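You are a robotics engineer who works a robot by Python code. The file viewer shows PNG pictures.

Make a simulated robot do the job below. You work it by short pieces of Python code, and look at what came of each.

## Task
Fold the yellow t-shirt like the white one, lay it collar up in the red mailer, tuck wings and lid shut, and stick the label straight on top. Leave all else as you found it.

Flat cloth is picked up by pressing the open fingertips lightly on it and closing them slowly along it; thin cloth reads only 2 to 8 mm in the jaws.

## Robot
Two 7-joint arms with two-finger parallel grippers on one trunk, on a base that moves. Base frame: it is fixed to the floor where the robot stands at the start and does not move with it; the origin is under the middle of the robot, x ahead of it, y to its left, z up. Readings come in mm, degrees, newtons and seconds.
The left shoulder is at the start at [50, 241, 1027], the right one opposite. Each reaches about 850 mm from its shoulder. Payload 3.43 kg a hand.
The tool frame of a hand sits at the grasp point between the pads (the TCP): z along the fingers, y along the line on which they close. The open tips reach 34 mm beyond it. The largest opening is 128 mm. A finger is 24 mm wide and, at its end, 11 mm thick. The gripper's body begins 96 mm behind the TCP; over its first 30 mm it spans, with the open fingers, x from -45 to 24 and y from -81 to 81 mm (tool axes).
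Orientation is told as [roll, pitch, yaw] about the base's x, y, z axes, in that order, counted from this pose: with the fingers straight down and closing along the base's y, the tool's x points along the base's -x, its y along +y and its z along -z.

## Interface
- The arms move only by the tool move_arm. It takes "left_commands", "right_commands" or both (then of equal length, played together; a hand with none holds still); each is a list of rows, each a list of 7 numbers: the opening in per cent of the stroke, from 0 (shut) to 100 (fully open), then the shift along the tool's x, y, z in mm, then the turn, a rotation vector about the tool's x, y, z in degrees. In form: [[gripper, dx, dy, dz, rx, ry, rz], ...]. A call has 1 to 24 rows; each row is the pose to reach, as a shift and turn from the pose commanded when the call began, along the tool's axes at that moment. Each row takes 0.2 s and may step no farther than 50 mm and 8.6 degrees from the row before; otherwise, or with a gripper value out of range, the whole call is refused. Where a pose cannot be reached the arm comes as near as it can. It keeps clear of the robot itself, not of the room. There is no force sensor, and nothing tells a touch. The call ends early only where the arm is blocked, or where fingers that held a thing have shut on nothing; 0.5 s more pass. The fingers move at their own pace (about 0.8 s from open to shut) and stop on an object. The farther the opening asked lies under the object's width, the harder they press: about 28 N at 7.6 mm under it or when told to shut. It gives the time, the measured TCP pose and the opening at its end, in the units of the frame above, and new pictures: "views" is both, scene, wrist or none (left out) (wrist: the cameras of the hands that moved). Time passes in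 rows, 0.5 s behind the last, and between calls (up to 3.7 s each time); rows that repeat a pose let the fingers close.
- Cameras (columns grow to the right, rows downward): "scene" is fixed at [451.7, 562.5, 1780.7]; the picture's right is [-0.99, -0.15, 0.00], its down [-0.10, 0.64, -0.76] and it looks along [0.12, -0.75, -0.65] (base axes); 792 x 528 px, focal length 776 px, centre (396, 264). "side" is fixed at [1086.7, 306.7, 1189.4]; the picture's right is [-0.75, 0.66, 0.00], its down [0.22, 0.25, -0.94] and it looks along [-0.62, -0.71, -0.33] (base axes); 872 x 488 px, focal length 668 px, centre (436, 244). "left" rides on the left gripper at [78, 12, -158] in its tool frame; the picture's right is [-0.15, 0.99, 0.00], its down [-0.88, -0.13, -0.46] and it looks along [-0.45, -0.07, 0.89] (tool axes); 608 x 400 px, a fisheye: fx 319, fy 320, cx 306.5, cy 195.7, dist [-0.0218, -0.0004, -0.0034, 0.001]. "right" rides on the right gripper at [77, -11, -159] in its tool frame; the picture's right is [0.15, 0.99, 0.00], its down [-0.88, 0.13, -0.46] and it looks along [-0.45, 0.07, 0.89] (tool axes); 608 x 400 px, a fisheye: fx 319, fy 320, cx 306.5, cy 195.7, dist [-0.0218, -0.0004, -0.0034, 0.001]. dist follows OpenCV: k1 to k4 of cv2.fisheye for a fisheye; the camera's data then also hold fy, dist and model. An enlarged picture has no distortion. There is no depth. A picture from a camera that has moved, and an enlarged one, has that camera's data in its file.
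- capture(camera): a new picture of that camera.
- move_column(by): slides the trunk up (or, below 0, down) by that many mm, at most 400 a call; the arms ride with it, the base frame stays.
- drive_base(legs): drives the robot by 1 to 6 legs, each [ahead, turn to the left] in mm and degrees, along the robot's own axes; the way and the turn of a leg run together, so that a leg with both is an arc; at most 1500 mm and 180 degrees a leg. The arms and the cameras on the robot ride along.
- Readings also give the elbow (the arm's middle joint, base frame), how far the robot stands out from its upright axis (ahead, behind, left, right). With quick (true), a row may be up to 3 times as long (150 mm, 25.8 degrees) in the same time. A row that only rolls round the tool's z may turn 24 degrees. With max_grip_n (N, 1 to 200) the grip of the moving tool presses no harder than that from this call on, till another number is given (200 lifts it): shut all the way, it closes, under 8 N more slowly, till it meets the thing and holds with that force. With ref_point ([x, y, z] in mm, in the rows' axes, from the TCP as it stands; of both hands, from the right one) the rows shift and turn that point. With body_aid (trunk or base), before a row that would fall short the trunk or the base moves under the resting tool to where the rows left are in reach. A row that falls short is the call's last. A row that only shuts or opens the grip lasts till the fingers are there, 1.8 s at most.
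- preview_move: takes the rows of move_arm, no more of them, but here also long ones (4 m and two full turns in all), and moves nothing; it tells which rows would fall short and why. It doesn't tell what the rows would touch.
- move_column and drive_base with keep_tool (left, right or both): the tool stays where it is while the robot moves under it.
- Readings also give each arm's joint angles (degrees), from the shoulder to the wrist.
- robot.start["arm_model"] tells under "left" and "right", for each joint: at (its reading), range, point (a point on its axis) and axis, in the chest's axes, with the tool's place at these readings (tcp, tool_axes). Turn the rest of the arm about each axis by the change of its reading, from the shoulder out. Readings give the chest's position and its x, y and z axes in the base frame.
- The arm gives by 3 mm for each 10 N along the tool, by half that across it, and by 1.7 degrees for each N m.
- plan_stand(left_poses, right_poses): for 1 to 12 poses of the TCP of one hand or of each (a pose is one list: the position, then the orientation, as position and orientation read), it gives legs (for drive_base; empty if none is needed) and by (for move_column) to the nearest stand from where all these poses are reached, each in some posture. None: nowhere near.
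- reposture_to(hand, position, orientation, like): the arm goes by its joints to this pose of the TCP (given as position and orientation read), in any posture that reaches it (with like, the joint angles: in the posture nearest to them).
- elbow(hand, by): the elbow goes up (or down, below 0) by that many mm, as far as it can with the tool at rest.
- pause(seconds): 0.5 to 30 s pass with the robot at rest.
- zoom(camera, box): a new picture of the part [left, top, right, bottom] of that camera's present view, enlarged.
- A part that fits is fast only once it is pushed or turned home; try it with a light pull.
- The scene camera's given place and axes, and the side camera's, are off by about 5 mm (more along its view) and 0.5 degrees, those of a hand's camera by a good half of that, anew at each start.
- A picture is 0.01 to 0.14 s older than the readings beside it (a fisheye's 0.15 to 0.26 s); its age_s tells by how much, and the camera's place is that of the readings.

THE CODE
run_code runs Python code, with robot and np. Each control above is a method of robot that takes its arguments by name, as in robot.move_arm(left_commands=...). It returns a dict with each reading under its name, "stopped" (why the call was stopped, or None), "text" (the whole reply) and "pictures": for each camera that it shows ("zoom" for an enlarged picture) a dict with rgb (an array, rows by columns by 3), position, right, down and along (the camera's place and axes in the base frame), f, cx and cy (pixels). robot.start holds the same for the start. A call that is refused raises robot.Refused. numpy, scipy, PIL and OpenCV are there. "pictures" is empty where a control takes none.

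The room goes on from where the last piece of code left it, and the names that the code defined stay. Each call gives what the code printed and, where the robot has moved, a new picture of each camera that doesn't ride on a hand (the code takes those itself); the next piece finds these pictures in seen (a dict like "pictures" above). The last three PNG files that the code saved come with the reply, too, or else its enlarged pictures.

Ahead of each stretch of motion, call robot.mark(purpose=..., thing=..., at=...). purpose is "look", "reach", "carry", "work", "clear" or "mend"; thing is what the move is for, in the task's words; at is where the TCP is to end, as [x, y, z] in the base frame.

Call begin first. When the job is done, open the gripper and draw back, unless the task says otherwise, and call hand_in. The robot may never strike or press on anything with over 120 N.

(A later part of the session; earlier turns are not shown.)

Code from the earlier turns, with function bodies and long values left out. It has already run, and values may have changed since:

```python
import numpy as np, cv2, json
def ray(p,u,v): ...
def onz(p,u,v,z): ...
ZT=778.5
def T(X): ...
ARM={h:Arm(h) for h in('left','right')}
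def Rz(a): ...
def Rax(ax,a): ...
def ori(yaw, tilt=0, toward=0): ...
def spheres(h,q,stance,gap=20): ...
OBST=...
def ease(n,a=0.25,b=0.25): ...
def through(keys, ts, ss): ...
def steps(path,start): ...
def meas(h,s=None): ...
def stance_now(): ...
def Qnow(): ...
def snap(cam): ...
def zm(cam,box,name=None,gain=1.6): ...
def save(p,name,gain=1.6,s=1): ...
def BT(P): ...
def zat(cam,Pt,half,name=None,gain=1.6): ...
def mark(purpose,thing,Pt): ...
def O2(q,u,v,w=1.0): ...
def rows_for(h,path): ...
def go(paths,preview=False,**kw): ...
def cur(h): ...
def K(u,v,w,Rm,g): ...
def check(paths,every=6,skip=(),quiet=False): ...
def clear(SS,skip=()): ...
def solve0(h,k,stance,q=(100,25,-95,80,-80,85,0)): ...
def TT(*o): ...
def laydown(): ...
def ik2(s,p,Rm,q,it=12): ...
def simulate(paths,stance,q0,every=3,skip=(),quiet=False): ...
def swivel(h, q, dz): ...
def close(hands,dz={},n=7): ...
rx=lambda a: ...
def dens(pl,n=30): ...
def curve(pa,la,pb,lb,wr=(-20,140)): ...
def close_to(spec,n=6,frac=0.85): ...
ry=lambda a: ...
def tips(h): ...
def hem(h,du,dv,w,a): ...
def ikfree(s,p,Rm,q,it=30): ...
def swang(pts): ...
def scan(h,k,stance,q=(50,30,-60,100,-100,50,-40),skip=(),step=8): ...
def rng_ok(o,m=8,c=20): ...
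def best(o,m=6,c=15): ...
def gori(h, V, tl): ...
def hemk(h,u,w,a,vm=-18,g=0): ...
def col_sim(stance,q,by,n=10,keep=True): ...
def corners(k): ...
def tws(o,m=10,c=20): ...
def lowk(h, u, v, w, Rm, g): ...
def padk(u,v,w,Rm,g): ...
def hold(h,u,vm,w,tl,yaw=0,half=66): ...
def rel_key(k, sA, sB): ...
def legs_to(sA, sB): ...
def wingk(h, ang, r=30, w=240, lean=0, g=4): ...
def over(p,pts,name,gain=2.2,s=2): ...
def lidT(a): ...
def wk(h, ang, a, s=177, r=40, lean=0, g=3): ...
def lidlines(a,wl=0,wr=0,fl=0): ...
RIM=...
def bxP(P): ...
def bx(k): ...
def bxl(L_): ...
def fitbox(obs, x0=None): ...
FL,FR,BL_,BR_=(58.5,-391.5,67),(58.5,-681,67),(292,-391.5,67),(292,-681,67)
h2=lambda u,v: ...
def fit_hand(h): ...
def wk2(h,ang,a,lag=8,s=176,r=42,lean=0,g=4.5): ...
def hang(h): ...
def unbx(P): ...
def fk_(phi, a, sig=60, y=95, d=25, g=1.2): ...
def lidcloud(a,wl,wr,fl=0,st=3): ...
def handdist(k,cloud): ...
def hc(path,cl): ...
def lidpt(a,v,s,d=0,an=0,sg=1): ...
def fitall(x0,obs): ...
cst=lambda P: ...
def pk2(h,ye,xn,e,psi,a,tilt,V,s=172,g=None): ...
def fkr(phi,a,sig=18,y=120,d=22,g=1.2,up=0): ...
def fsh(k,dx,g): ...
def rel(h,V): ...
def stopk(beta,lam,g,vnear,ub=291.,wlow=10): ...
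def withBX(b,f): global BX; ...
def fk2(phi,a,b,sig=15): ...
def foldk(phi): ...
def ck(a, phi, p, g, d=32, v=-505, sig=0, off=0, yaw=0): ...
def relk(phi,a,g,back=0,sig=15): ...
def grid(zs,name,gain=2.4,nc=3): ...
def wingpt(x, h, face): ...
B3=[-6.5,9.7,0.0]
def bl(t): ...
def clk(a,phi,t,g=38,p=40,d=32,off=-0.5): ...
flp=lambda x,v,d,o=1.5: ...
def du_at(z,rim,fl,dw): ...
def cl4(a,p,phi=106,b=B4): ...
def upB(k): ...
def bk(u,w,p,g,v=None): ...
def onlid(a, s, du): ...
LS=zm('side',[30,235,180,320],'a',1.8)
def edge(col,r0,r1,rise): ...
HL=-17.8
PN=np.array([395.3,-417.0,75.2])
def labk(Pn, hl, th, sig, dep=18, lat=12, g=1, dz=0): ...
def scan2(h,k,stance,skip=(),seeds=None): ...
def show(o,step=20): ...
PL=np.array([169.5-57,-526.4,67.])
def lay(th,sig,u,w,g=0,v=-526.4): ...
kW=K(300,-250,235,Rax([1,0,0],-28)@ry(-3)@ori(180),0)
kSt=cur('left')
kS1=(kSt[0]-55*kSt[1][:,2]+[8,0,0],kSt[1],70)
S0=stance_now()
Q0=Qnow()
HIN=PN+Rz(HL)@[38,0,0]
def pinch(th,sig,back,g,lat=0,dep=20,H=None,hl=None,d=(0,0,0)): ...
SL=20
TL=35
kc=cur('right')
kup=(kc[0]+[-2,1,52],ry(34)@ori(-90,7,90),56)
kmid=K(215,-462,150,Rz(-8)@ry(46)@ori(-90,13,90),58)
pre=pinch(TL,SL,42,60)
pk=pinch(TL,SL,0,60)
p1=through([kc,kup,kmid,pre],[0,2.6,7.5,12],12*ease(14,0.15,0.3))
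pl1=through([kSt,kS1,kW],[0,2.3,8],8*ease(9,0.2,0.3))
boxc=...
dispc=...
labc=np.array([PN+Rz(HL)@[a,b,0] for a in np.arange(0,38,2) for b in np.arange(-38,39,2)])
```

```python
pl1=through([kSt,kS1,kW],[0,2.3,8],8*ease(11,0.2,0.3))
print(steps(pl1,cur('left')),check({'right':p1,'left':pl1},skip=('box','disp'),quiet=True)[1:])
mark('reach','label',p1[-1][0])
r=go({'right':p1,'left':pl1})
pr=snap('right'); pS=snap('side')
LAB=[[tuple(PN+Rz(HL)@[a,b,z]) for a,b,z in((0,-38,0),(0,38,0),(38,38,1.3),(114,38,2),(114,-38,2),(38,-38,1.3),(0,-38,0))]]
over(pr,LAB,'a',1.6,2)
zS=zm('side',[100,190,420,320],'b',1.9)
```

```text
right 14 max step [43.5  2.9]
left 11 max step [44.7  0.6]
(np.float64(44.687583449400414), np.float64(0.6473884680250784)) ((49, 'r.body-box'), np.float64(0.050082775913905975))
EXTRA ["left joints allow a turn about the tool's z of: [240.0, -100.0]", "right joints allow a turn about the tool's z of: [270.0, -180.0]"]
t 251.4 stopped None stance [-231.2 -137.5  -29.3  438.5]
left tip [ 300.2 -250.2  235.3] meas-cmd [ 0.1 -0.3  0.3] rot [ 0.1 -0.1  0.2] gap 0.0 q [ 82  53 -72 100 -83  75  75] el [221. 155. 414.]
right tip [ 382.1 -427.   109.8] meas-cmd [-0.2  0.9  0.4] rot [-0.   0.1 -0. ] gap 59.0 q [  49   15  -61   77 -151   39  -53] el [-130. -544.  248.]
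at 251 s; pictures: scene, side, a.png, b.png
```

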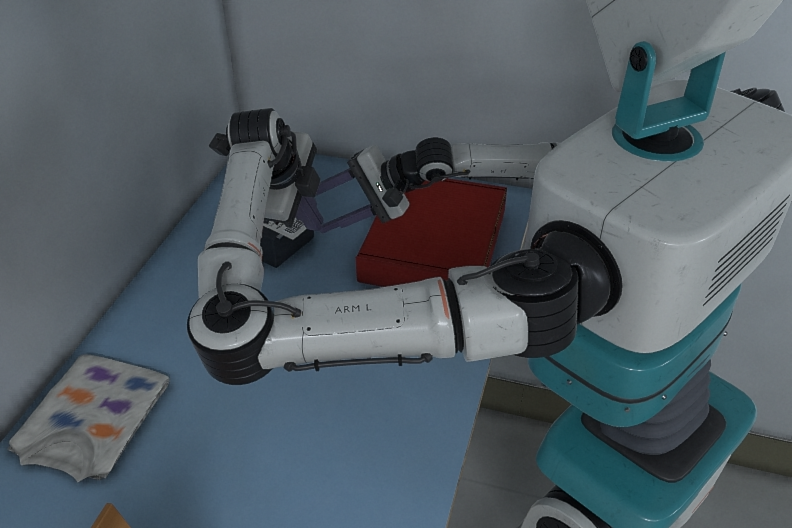

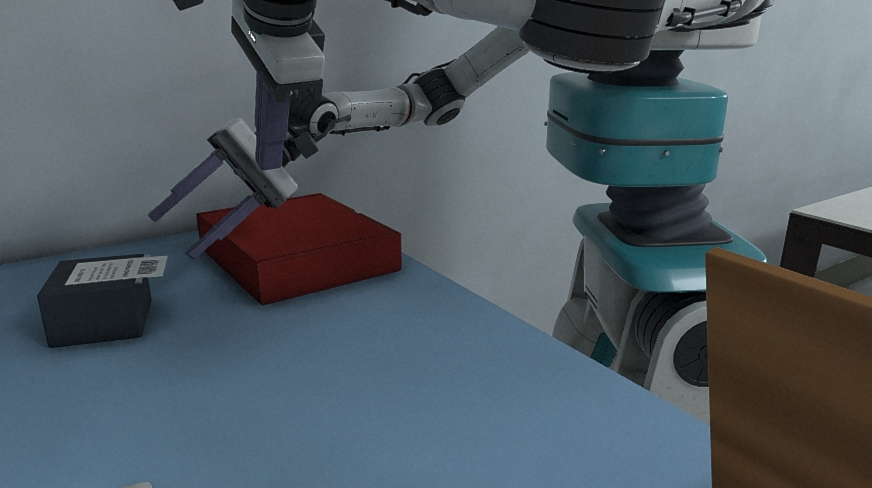

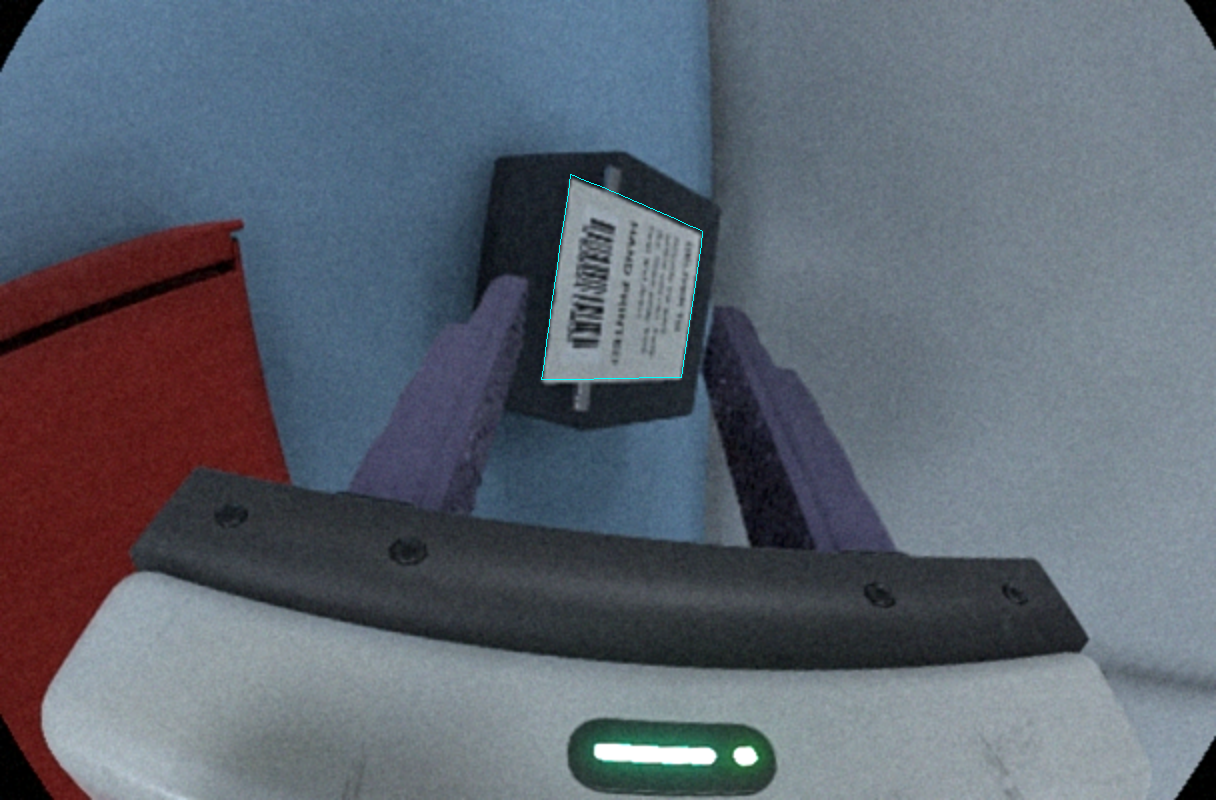

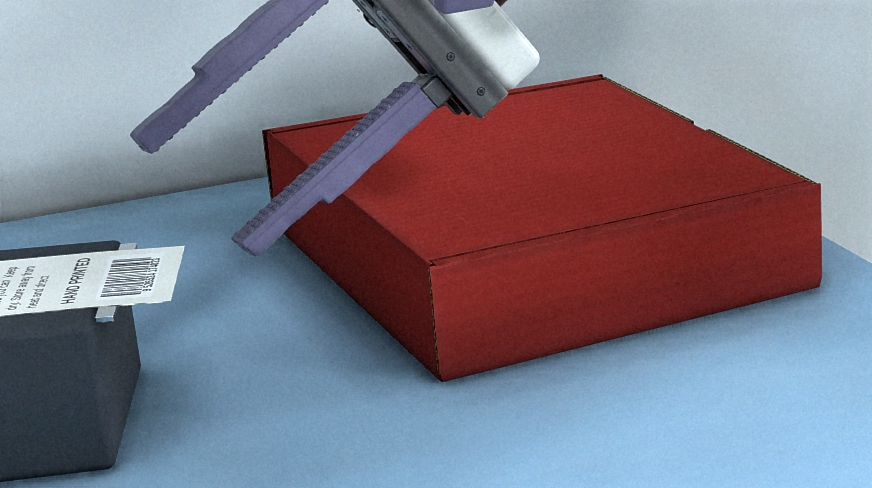

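```python
BX=fitbox([(zS,(820,184),FL),(zS,(602,75),FR),(zS,(430,267),BL_),(zS,(263,130),BR_),(pr,h2(242,221),BL_)])
p2=[pinch(TL,SL,b,g) for b,g in((33,60),(19,60),(7,60),(0,56),(0,0))]
mark('reach','label',p2[-1][0])
r=go({'right':p2},max_grip_n=15)
pr=snap('right')
zS=zm('side',[50,205,230,310],'a',1.9); zR=zm('right',[250,70,380,200],'b',1.8)
```

```text
fit [-8.1 12.1  0.6] res mm [-1.3 -0.2 -0.6 -0.5 -0.2 -0.2  1.2 -0.4 -0.6 -0.9]
EXTRA ["right joints allow a turn about the tool's z of: [270.0, -190.0]"]
t 254.9 stopped None stance [-231.2 -137.6  -29.3  438.5]
left tip [ 300.2 -250.3  235.1] meas-cmd [ 0.1 -0.4  0.1] rot [ 0.1 -0.1  0.2] gap 0.0 q [ 82  53 -72 100 -83  75  75] el [221. 155. 414.]
right tip [ 417.6 -423.8   87.1] meas-cmd [0.2 0.2 0.3] rot [0.1 0.1 0.1] gap 0.3 q [  52    8  -63   62 -148   32  -58] el [-100. -517.  256.]
at 255 s; pictures: scene, side, a.png, b.png
```

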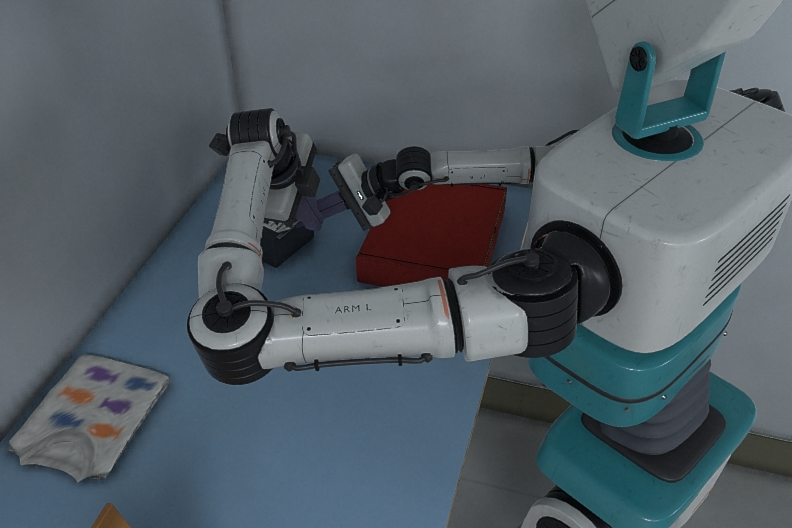

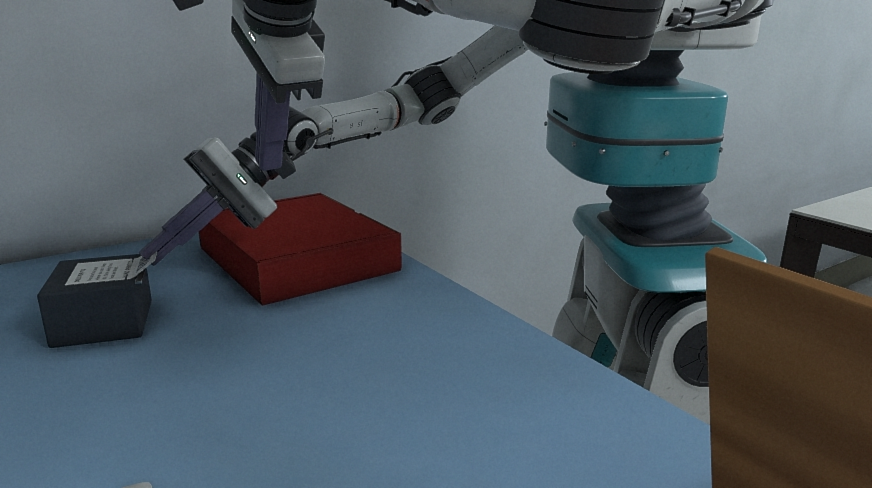

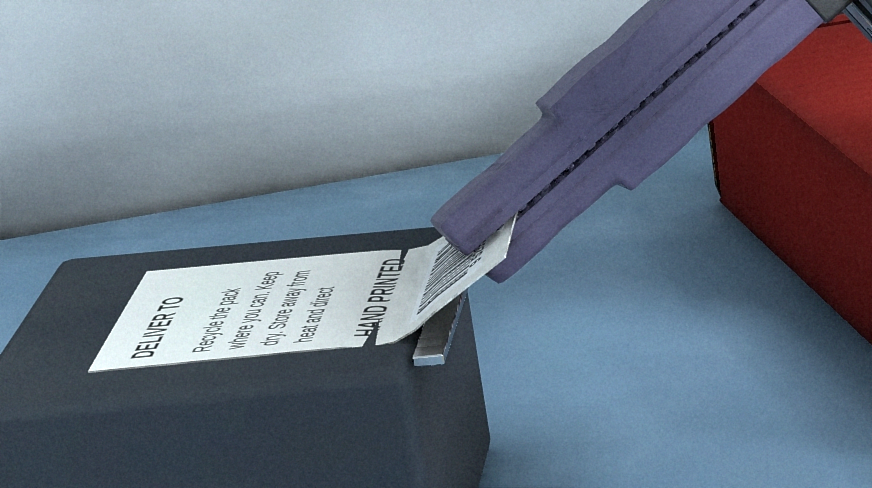

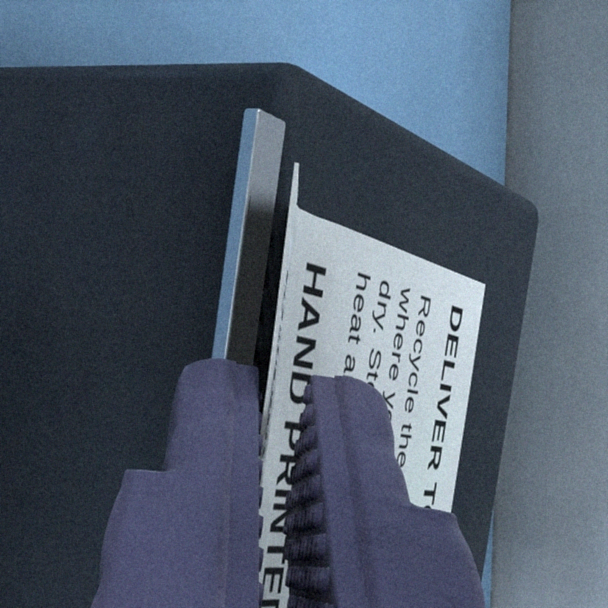

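```python
zS2=zm('side',[110,245,165,285],'a',1.9); pl=snap('left'); save(pl,'b',1.6,2)
zR2=zm('right',[300,100,345,150],'c',1.8)
print(r['text'])
```

```text
t: 254.9
left_position: [740.4, -360.8, 1043.6]
left_orientation: [27.9, -2.6, 171.3]
left_finger_gap: 0.0
left_joint angles: [81.5, 52.9, -72.3, 100.3, -83.4, 75.3, 74.7]
left_elbow: [711.0, 36.0, 1193.0]
right_position: [801.9, -563.0, 883.9]
right_orientation: [56.6, 11.4, -98.6]
right_finger_gap: 0.3
right_joint angles: [52.2, 8.1, -62.8, 62.1, -147.9, 32.1, -57.6]
right_elbow: [305.0, -589.0, 1034.0]
right joints allow a turn about the tool's z of: [270.0, -190.0]
trunk travel left (down, up): [-388.0, 13.0]
robot x, y, heading: [222.5, -196.3, -36.7]
stands out: [720.0, 280.0, 550.0, 340.0]
chest position: [224.5, -195.4, 1217.0]
chest axes: [[0.801, -0.5986, 0.0], [0.5986, 0.801, 0.0], [0.0, 0.0, 1.0]]
at 255 s; pictures: a.png, b.png, c.png
```

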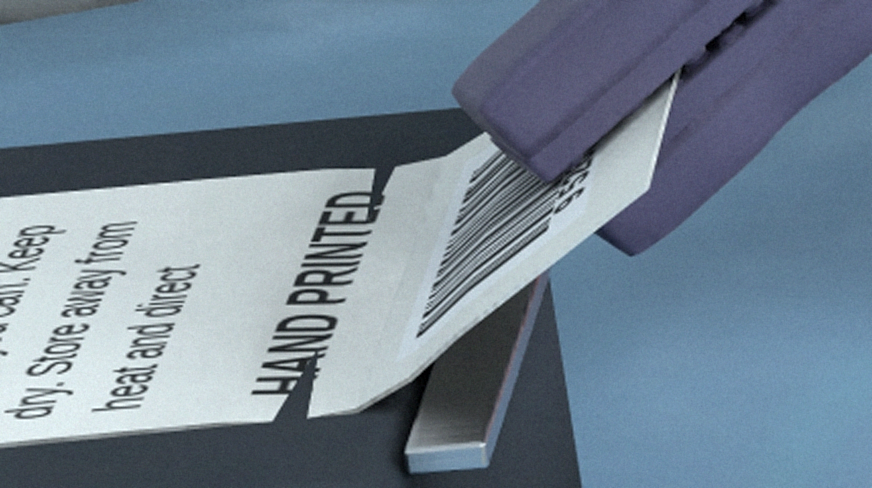

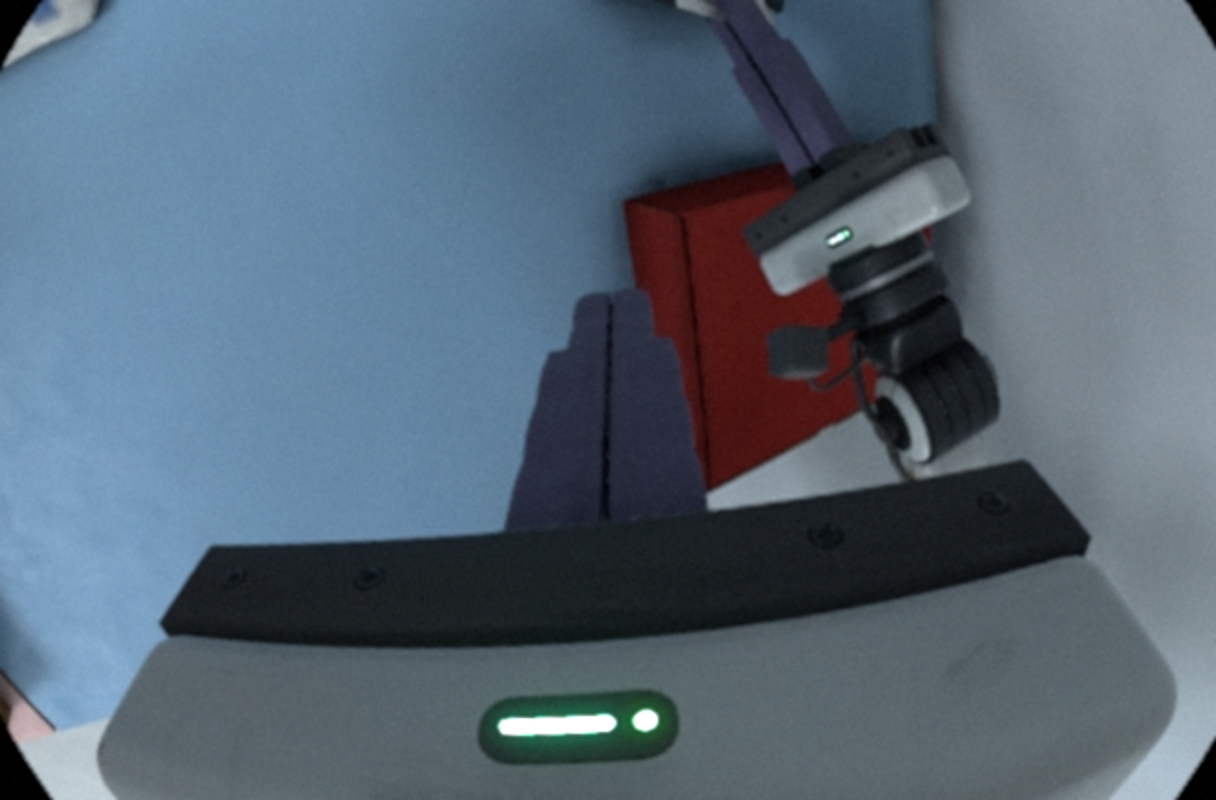

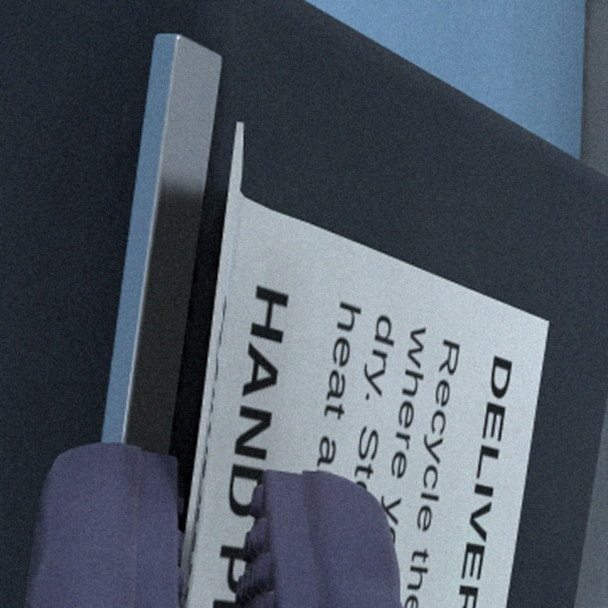

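```python
p3=[pinch(TL,SL,0,0,d=(a,0,b)) for a,b in((0.7,7),(3.5,16),(9,25),(15,36),(21,49),(26,62),(26,77),(20,90))]
q,w,e=check({'right':p3},every=3,skip=('box','disp'))
r=go({'right':p3},True)
if 'every row' in r['text']:
    mark('carry','label',p3[-1][0])
    r=go({'right':p3})
    pr=snap('right'); save(pr,'b',1.6,2)
    zS=zm('side',[30,150,250,350],'a',1.9)
```

```text
right 8 max step [15.  0.]
0  r e0/0 q[  53    8  -63   63 -148   33  -57] el[-100 -519  258] [(34, 'r.body-box'), (88, 'l.finger-r.cam')]
3  r e0/0 q[  56    7  -62   61 -144   35  -59] el[ -87 -521  275] [(63, 'r.body-box'), (81, 'l.finger-r.cam')]
6  r e0/0 q[  61    7  -62   62 -141   39  -60] el[ -76 -525  295] [(85, 'l.finger-r.cam'), (104, 'r.body-box')]
7  r e0/0 q[  61    8  -61   65 -141   41  -59] el[ -79 -531  296] [(89, 'l.finger-r.cam'), (117, 'r.body-box')]
worst (34, 'r.body-box') ik err 0.1
preview: every row is in reach
EXTRA ["right joints allow a turn about the tool's z of: [260.0, -210.0]"]
t 257.0 stopped None stance [-231.1 -137.5  -29.3  438.5]
left tip [ 300.3 -250.3  235.1] meas-cmd [ 0.2 -0.4  0.1] rot [ 0.1 -0.1  0.2] gap 0.0 q [ 82  53 -72 100 -83  75  75] el [221. 155. 414.]
right tip [ 436.9 -430.4  176.9] meas-cmd [ 0.4 -0.2  0.1] rot [ 0.1  0.1 -0. ] gap 0.3 q [  61    8  -61   65 -141   41  -59] el [ -79. -531.  298.]
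at 257 s; pictures: scene, side, b.png, a.png
```

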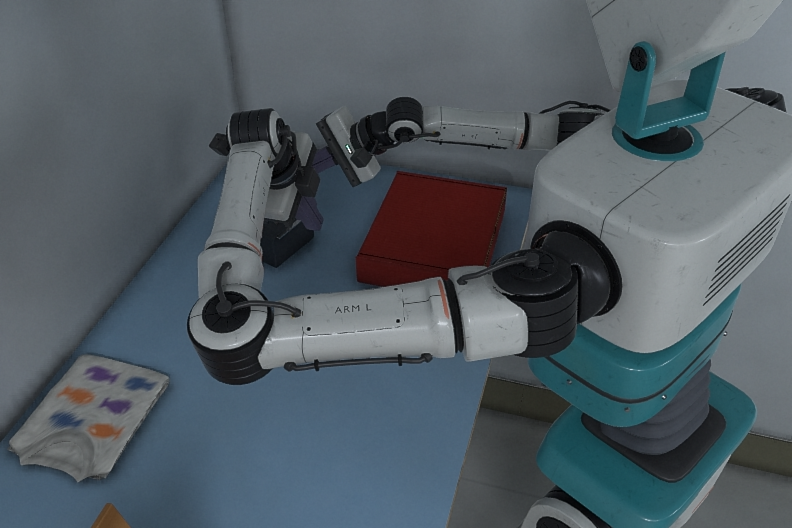

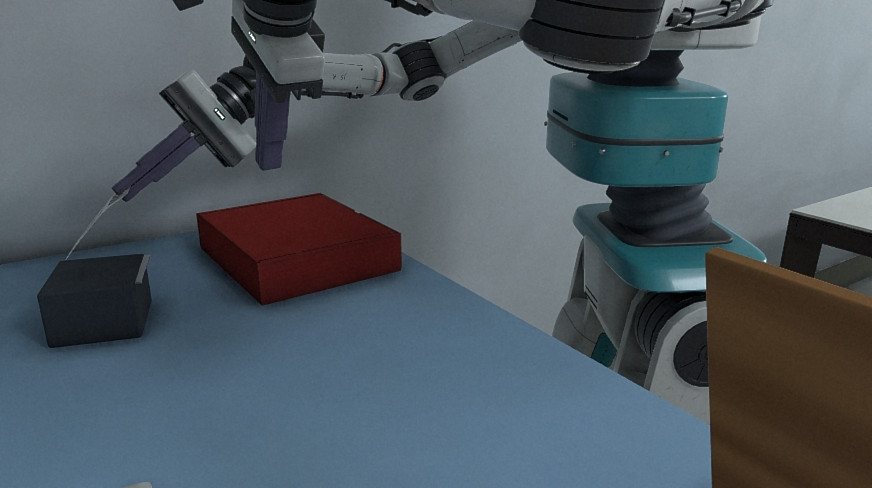

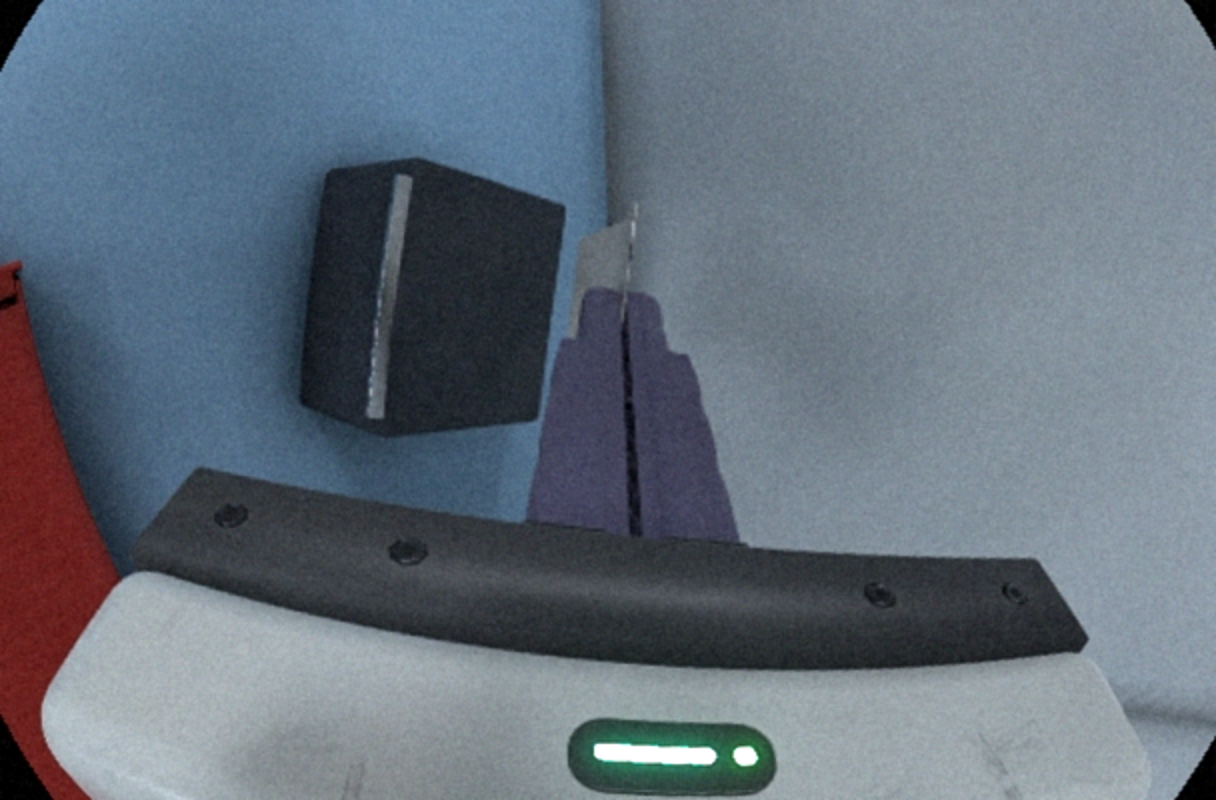

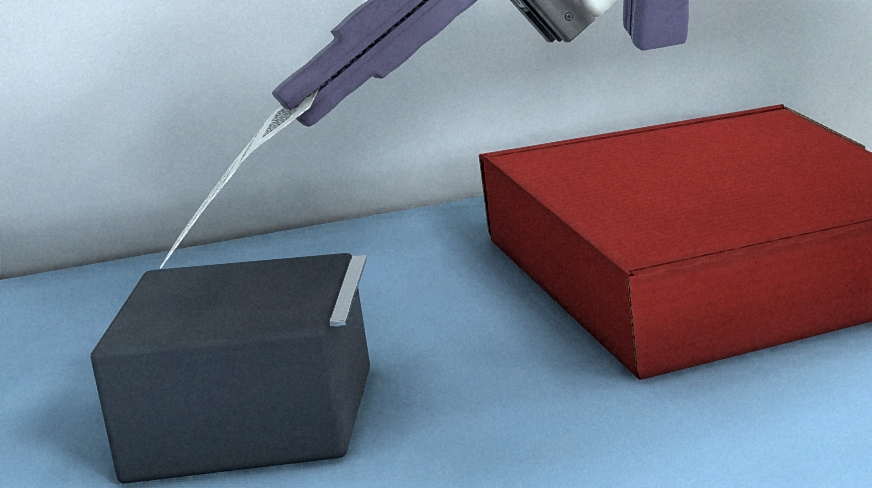

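```python
zS=zm('side',[55,180,135,268],'a',1.9); zR=zm('right',[275,95,335,175],'b',1.8)
```

```text
at 257 s; pictures: a.png, b.png
```

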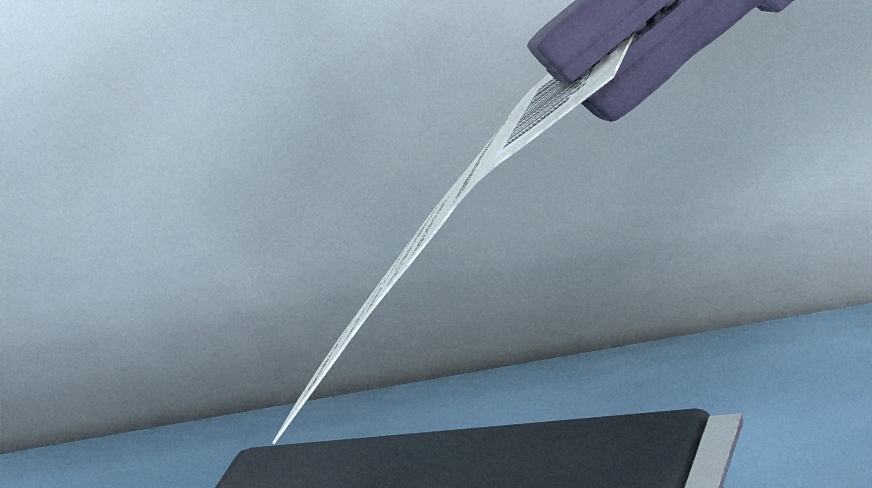

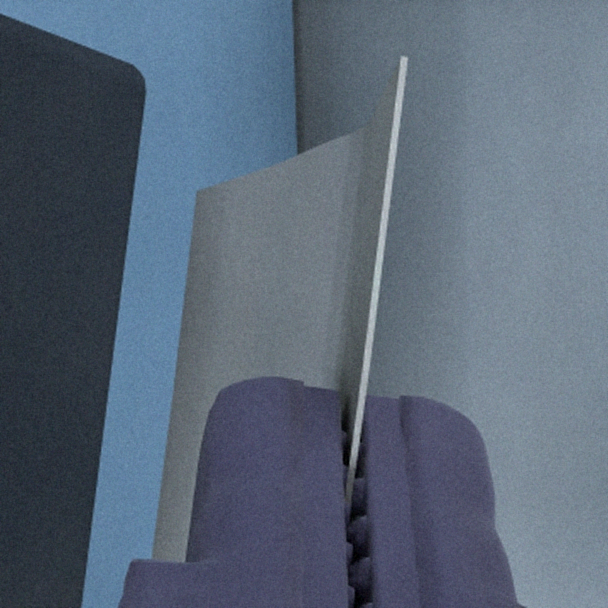

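```python
pm,Rm_=meas('right'); tp=pm+34*Rm_[:,2]
Fl,e1=TT((zS,274,444),(zR,197,191)); Nl,e2=TT((zS,614,78),(zR,404,57)); Hl,e3=TT((zS,481,181),(zR,360,129))
for n,P,e in(('far',Fl,e1),('near',Nl,e2),('hinge',Hl,e3)): print(n,(Rz(-HL)@(P-tp)).round(1),e)
# intersect side rays with the plane of the label's left edge
def onplane(z,uv,lat):
    o,d=ray(z,*uv); o2=T(o); d2=T(o+d)-o2; n=Rz(HL)[:,1]; t=((tp-o2)@n+lat)/(d2@n); return Rz(-HL)@(o2+t*d2-tp)
E=np.array([onplane(zS,uv,38) for uv in((614,78),(550,126),(497,166),(470,192),(430,240),(385,295),(340,355),(305,402),(274,444))])
print(E.round(1)); print(np.degrees(np.arctan2(-np.diff(E[:,2]),np.diff(E[:,0]))).round(1), np.cumsum(np.linalg.norm(np.diff(E,axis=0),axis=1)).round(1))
```

```text
far [ 65.9  35.9 -67.5] [1.1, 1.1]
near [-16.   36.4  10.6] [0.4, 0.4]
hinge [ 14.3  35.7 -11.2] [0.2, 0.2]
[[-16.5  38.   10.6]
 [ -2.   38.    0.7]
 [ 10.   38.   -7.5]
 [ 16.4  38.  -13. ]
 [ 26.1  38.  -23.3]
 [ 37.   38.  -35.2]
 [ 48.2  38.  -48.2]
 [ 57.   38.  -58.4]
 [ 64.8  38.  -67.6]]
[34.3 34.5 41.  46.7 47.2 49.4 49.5 49.7] [ 17.6  32.1  40.5  54.6  70.8  88.  101.5 113.5]
at 257 s; pictures: none, as the robot has not moved
```

```python
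BX=[-8.0,12.0,0.4]; LCn=bxP([177.2,-536,66]); print(LCn)
def lk(hor,h,g=0,th=37):
    t=LCn+Rz(BX[2])@np.array([57-hor,2,h]); return K(*t,Rz(BX[2])@ry(90-th)@ori(-90,SL,90),g)
RP=Rax([1,0,0],-28)@ori(180)
def dab(s,h,dv=0):
    P=LCn+Rz(BX[2])@np.array([s,dv,0]); return lowk('left',P[0],P[1],P[2]+h,Rz(BX[2])@RP,0)
kc=cur('right'); hov=lk(63,81)
kmid=K(300,-478,176,Rz(-8)@ry(54)@ori(-90,SL,90),0)
p4=through([kc,kmid,hov],[0,1,2],2*ease(13,0.25,0.35))
kL0=cur('left'); kLh=dab(50,75,60)
pl4=[kL0]*3+through([kL0,kLh],[0,1],ease(10,0.35,0.3))
q,w,e=check({'right':p4,'left':pl4},every=2,skip=('box','disp'))
lay_=[lk(a,b) for a,b in((63,69.2),(69.6,63),(75.1,56.6),(83.5,42.3),(87.7,29.8),(89.5,18.5))]
q2,w,e=simulate({'right':lay_+[lay_[-1]]*2,'left':through([kLh,dab(38,25),dab(38,-4)],[0,1,2],np.linspace(0.2,2,8))},stance_now(),q,2,skip=('box',))
boxc=np.array([bxP([u,v,66.5]) for u in np.arange(59,292,3) for v in np.arange(-681,-391,3)])
print(np.round(handdist(lay_[-1],boxc),1),np.round(handdist((*lay_[-1][:2],14),boxc),1))
r=go({'right':p4+lay_,'left':pl4+through([kLh,dab(38,25),dab(38,-4)],[0,1,2],np.linspace(0.2,2,6))},True)
```

```text
[ 169.2 -524.    66. ]
right 13 max step [30.3  2.1]
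left 13 max step [35.8  0.4]
0  l e0/0 q[ 81  53 -72 100 -83  75  74] el[221 156 414] r e0/0 q[  61   10  -61   67 -141   42  -59] el[ -85 -537  295] [(95, 'l.finger-r.cam'), (117, 'r.body-box')]
2  l e0/0 q[ 81  53 -72 100 -83  75  74] el[221 156 414] r e0/0 q[  58   18  -61   78 -136   43  -61] el[-119 -570  288] [(117, 'r.body-box'), (134, 'l.finger-r.cam')]
4  l e0/0 q[ 81  50 -73 100 -86  74  77] el[226 140 411] r e0/0 q[  55   30  -60   90 -128   43  -66] el[-171 -608  288] [(110, 'r.upper-wall'), (118, 'r.body-box')]
6  l e0/0 q[ 80  41 -76  98 -92  71  84] el[236  94 402] r e0/0 q[  52   41  -60   99 -119   41  -73] el[-225 -637  297] [(81, 'r.upper-wall'), (118, 'r.body-box')]
8  l e0/0 q[ 80  30 -79  93 -98  68  90] el[237  35 392] r e0/0 q[  49   52  -59  105 -108   37  -83] el[-281 -655  311] [(63, 'r.upper-wall'), (100, 'l.finger-r.finger')]
10  l e0/0 q[  79   19  -82   84 -103   65   94] el[228 -23 383] r e0/0 q[ 45  60 -59 108 -98  33 -94] el[-320 -661  324] [(57, 'r.upper-wall'), (65, 'l.finger-r.finger')]
12  l e0/0 q[  78   14  -83   80 -104   64   95] el[220 -48 379] r e0/0 q[ 43  62 -59 109 -93  32 -99] el[-334 -662  330] [(55, 'l.finger-r.finger'), (56, 'r.upper-wall')]
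worst (55, 'l.finger-r.finger') ik err 0.0
0  l e0/0 q[  78   11  -84   75 -105   63   94] el[212 -66 374] r e0/0 q[  42   62  -59  108  -93   31 -101] el[-334 -660  325] [(42, 'l.finger-r.finger'), (58, 'r.upper-wall')]
2  l e0/0 q[  76    3  -85   65 -105   60   91] el[ 192 -102  363] r e0/0 q[  40   63  -60  109  -92   29 -103] el[-344 -659  326] [(39, 'l.finger-r.finger'), (59, 'r.upper-wall')]
4  l e0/0 q[  74    1  -85   61 -106   58   90] el[ 184 -110  354] r e0/0 q[  36   64  -60  108  -90   25 -108] el[-352 -656  321] [(50, 'l.finger-r.finger'), (62, 'r.upper-wall')]
6  l e0/0 q[  73    1  -86   60 -107   57   89] el[ 181 -111  347] r e0/0 q[  35   63  -61  107  -89   24 -110] el[-352 -654  317] [(52, 'l.finger-r.finger'), (57, 'r.body-box')]
7  l e0/0 q[  72    0  -86   59 -107   56   89] el[ 180 -112  344] r e0/0 q[  35   63  -61  107  -89   24 -110] el[-352 -654  317] [(52, 'l.finger-r.finger'), (57, 'r.body-box')]
worst (37, 'l.finger-r.finger') ik err 0.1
[  5.4  22.6  44.   47.7 116.7] [ -0.1  16.9  38.4  47.7 116.7]
preview: every row is in reach
at 257 s; pictures: scene, side
```

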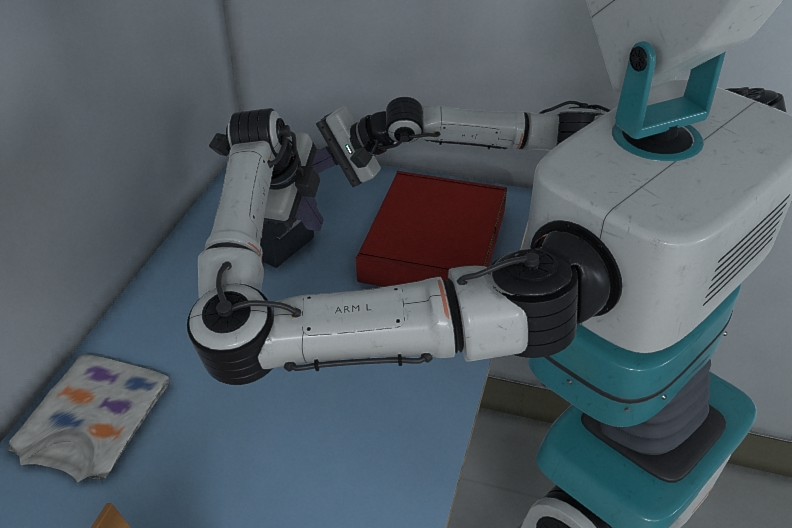

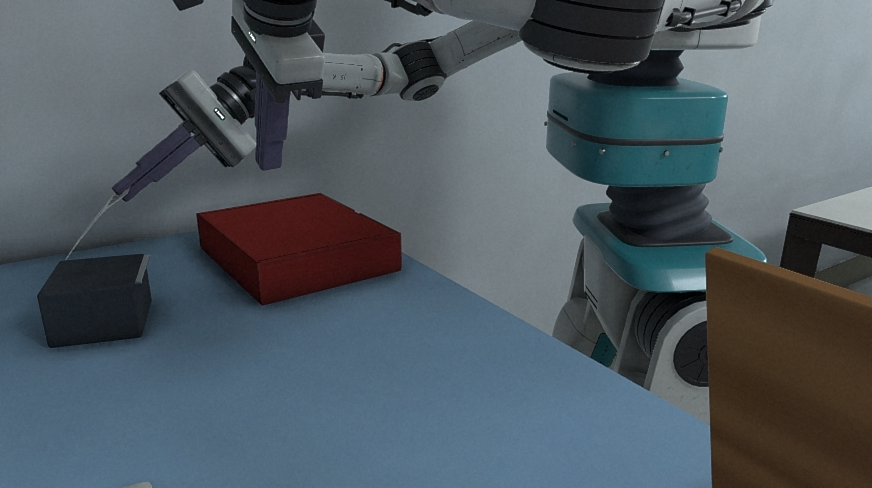

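```python
mark('carry','label',p4[-1][0])
r=go({'right':p4,'left':pl4})
pr=snap('right'); pl=snap('left')
LT=[[tuple(LCn+Rz(BX[2])@[a,b,0]) for a,b in((-57,-38),(-57,38),(57,38),(57,-38),(-57,-38))]]
over(pr,LT+bxl(RIM),'a',1.6,2); over(pl,LT+bxl(RIM),'b',1.6,2)
zS=zm('side',[180,140,420,310],'c',1.9)
```

```text
EXTRA ["left joints allow a turn about the tool's z of: [260.0, -80.0]", "right joints allow a turn about the tool's z of: [270.0, -70.0]"]
t 260.0 stopped None stance [-231.2 -137.6  -29.3  439. ]
left tip [ 218.7 -475.7  146.8] meas-cmd [ 0.1 -0.3 -0.5] rot [-0.   0.2 -0.3] gap 0.0 q [  78   14  -83   80 -104   64   94] el [220. -49. 380.]
right tip [ 163.6 -521.6  146.9] meas-cmd [ 0.4  0.3 -0.2] rot [ 0.2 -0.2  0. ] gap 0.3 q [  43   62  -58  109  -93   32 -100] el [-334. -661.  330.]
at 260 s; pictures: scene, side, a.png, b.png, c.png
```

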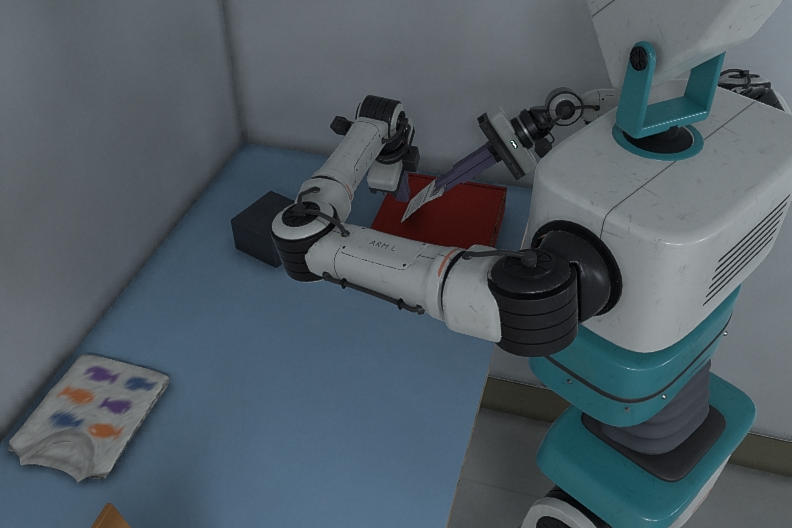

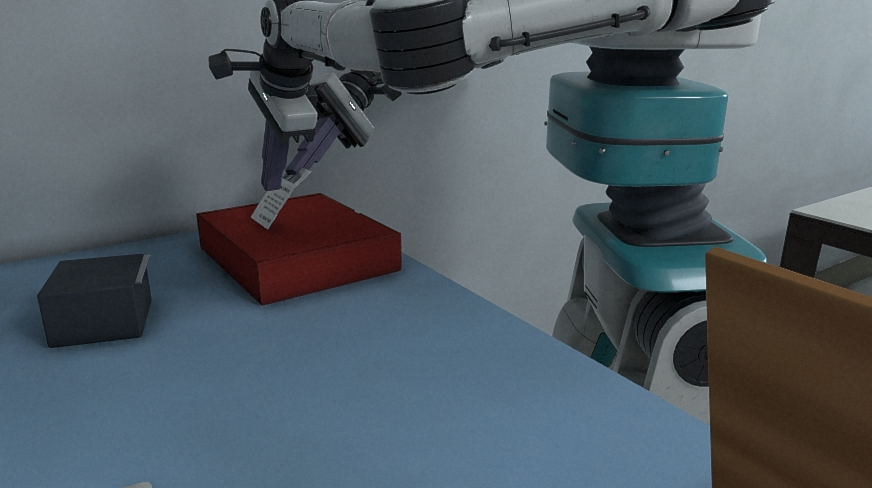

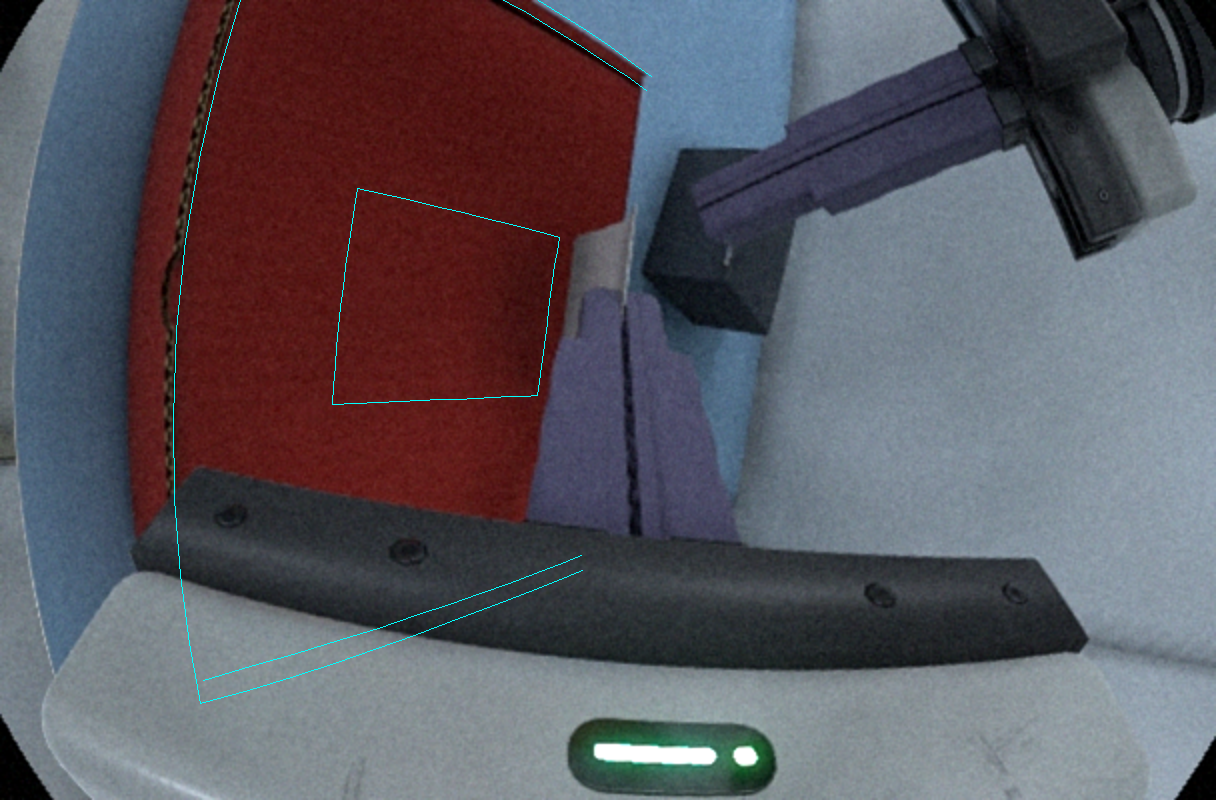

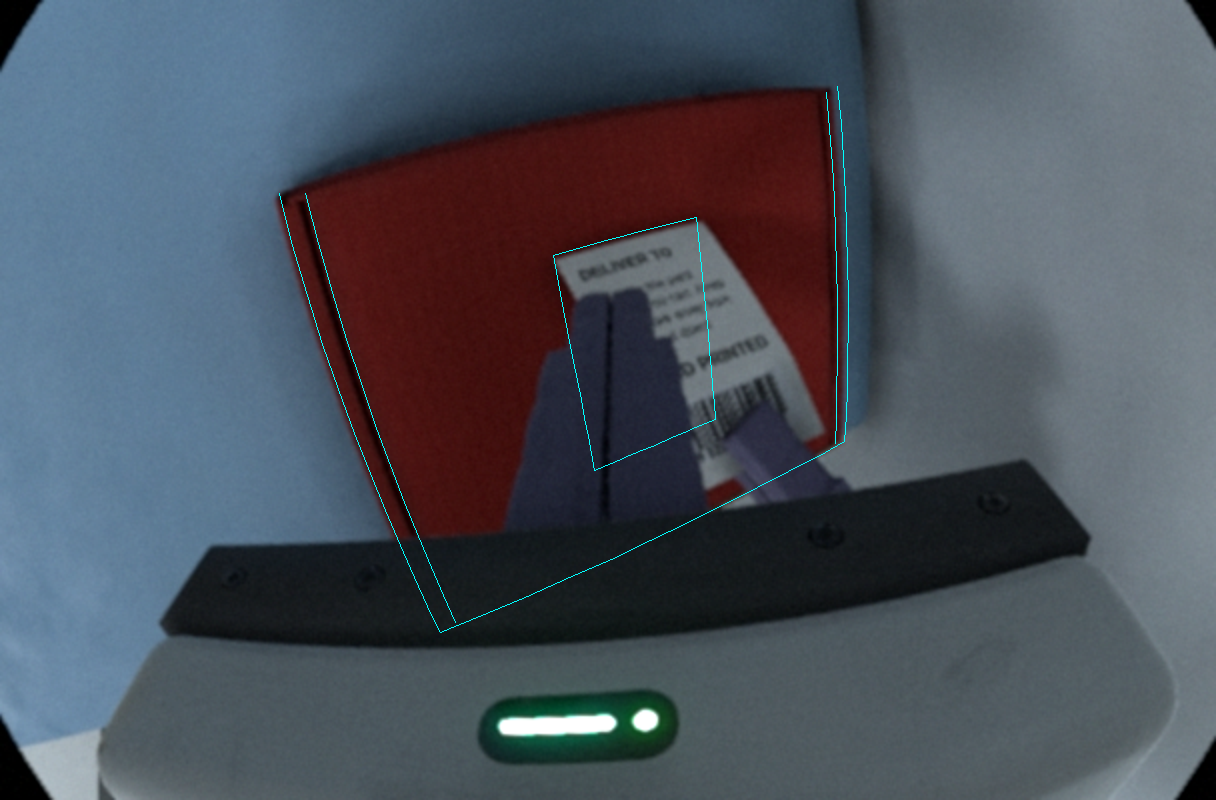

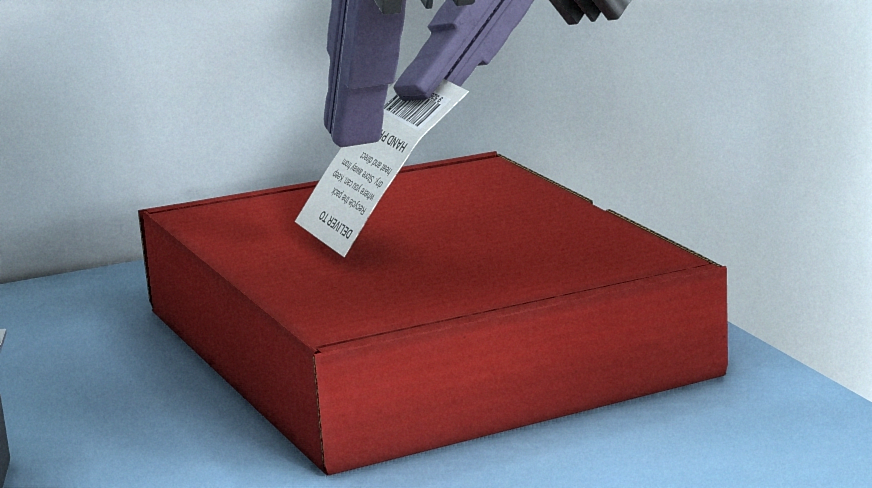

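```python
A,e1=TT((zS,345,256),(pl,*h2(555,258))); B,e2=TT((zS,295,221),(pl,*h2(704,221)))
C,e3=TT((zS,315,353),(pl,*h2(276,198))); D,e4=TT((zS,139,211),(pl,*h2(831,89)))
for P,e in((A,e1),(B,e2),(C,e3),(D,e4)): print(P.round(1),e)
yaw=lambda P,Q:np.degrees(np.arctan2(Q[0]-P[0],P[1]-Q[1]))
print('label',yaw(A,B),'box',yaw(C,D),'centre v',(A[1]+B[1])/2,(C[1]+D[1])/2)
for z,a,b,c,d in((pl,h2(555,258),h2(704,221),h2(276,198),h2(831,89)),(zS,(345,256),(295,221),(315,353),(139,211))):
    print(yaw(T(onz(z,*a,ZT+77.5)),T(onz(z,*b,ZT+77.5))),yaw(T(onz(z,*c,ZT+67)),T(onz(z,*d,ZT+67))))
```

```text
[ 227.3 -481.5   78. ] [0.5, 0.5]
[ 227.5 -557.7   78.2] [0.2, 0.2]
[ 282.1 -377.6   67.5] [0.1, 0.1]
[ 285.8 -662.7   66.8] [2.0, 2.0]
label 0.08451624918704495 box 0.7465928458794568 centre v -519.5805760018757 -520.1416067637418
-0.5199063583304455 0.415295055595036
0.5864189740609083 1.1121804574775598
at 260 s; pictures: none, as the robot has not moved
```

```python
BX=[-8.0,12.0,1.0]
p5=[lk(a,b) for a,b in((63,76),(64,68.5),(69.6,62.5),(76.5,54),(83.5,42.3),(87.7,29.8),(89.2,21),(89.5,18.5))]
pl5=through([cur('left'),dab(39,26,4),dab(38,6),dab(38,-4)],[0,7,9,11],np.arange(1,12))+[dab(38,-4)]
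q,w,e=check({'right':p5,'left':pl5},every=4,skip=('box','disp'))
r=go({'right':p5,'left':pl5},True)
if 'every row' in r['text']:
    mark('work','label',pl5[-1][0])
    r=go({'right':p5,'left':pl5})
    pr=snap('right'); pl=snap('left')
    over(pr,LT,'a',1.6,2); over(pl,LT,'b',1.6,2)
    zS=zm('side',[230,180,350,260],'c',1.9)
```

```text
right 8 max step [13.6  0.6]
left 12 max step [13.2  0.1]
0  l e0/0 q[  78   12  -83   77 -104   63   95] el[215 -60 378] r e0/0 q[  43   62  -59  108  -92   32 -102] el[-334 -661  328] [(46, 'l.finger-r.finger'), (57, 'r.upper-wall')]
4  l e0/0 q[  76    5  -85   67 -106   61   93] el[196 -95 366] r e0/0 q[  37   64  -59  108  -89   27 -108] el[-350 -658  324] [(49, 'l.finger-r.finger'), (60, 'r.upper-wall')]
8  l e0/0 q[  73    1  -86   61 -107   57   90] el[ 182 -110  349] r e0/0 q[  35   63  -60  106  -88   25 -112] el[-352 -654  316] [(52, 'l.finger-r.finger'), (57, 'r.body-box')]
11  l e0/0 q[  72    1  -86   60 -107   56   90] el[ 180 -111  344] r e0/0 q[  35   63  -60  106  -88   25 -112] el[-352 -654  316] [(52, 'l.finger-r.finger'), (57, 'r.body-box')]
worst (40, 'l.finger-r.finger') ik err 0.1
preview: every row is in reach
EXTRA ["left joints allow a turn about the tool's z of: [260.0, -100.0]", "right joints allow a turn about the tool's z of: [360.0, -60.0]"]
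t 262.5 stopped None stance [-231.6 -137.1  -29.3  439.2]
left tip [ 207.6 -534.8   71.5] meas-cmd [0.1 0.3 3.2] rot [ 0.  -0.3 -0. ] gap 0.0 q [  72    1  -86   60 -108   56   90] el [ 180. -111.  346.]
right tip [ 137.2 -522.2   84.9] meas-cmd [0.4 0.4 0.3] rot [ 0.1 -0.2 -0.1] gap 0.3 q [  34   63  -60  106  -87   25 -112] el [-353. -653.  316.]
at 263 s; pictures: scene, side, a.png, b.png, c.png
```

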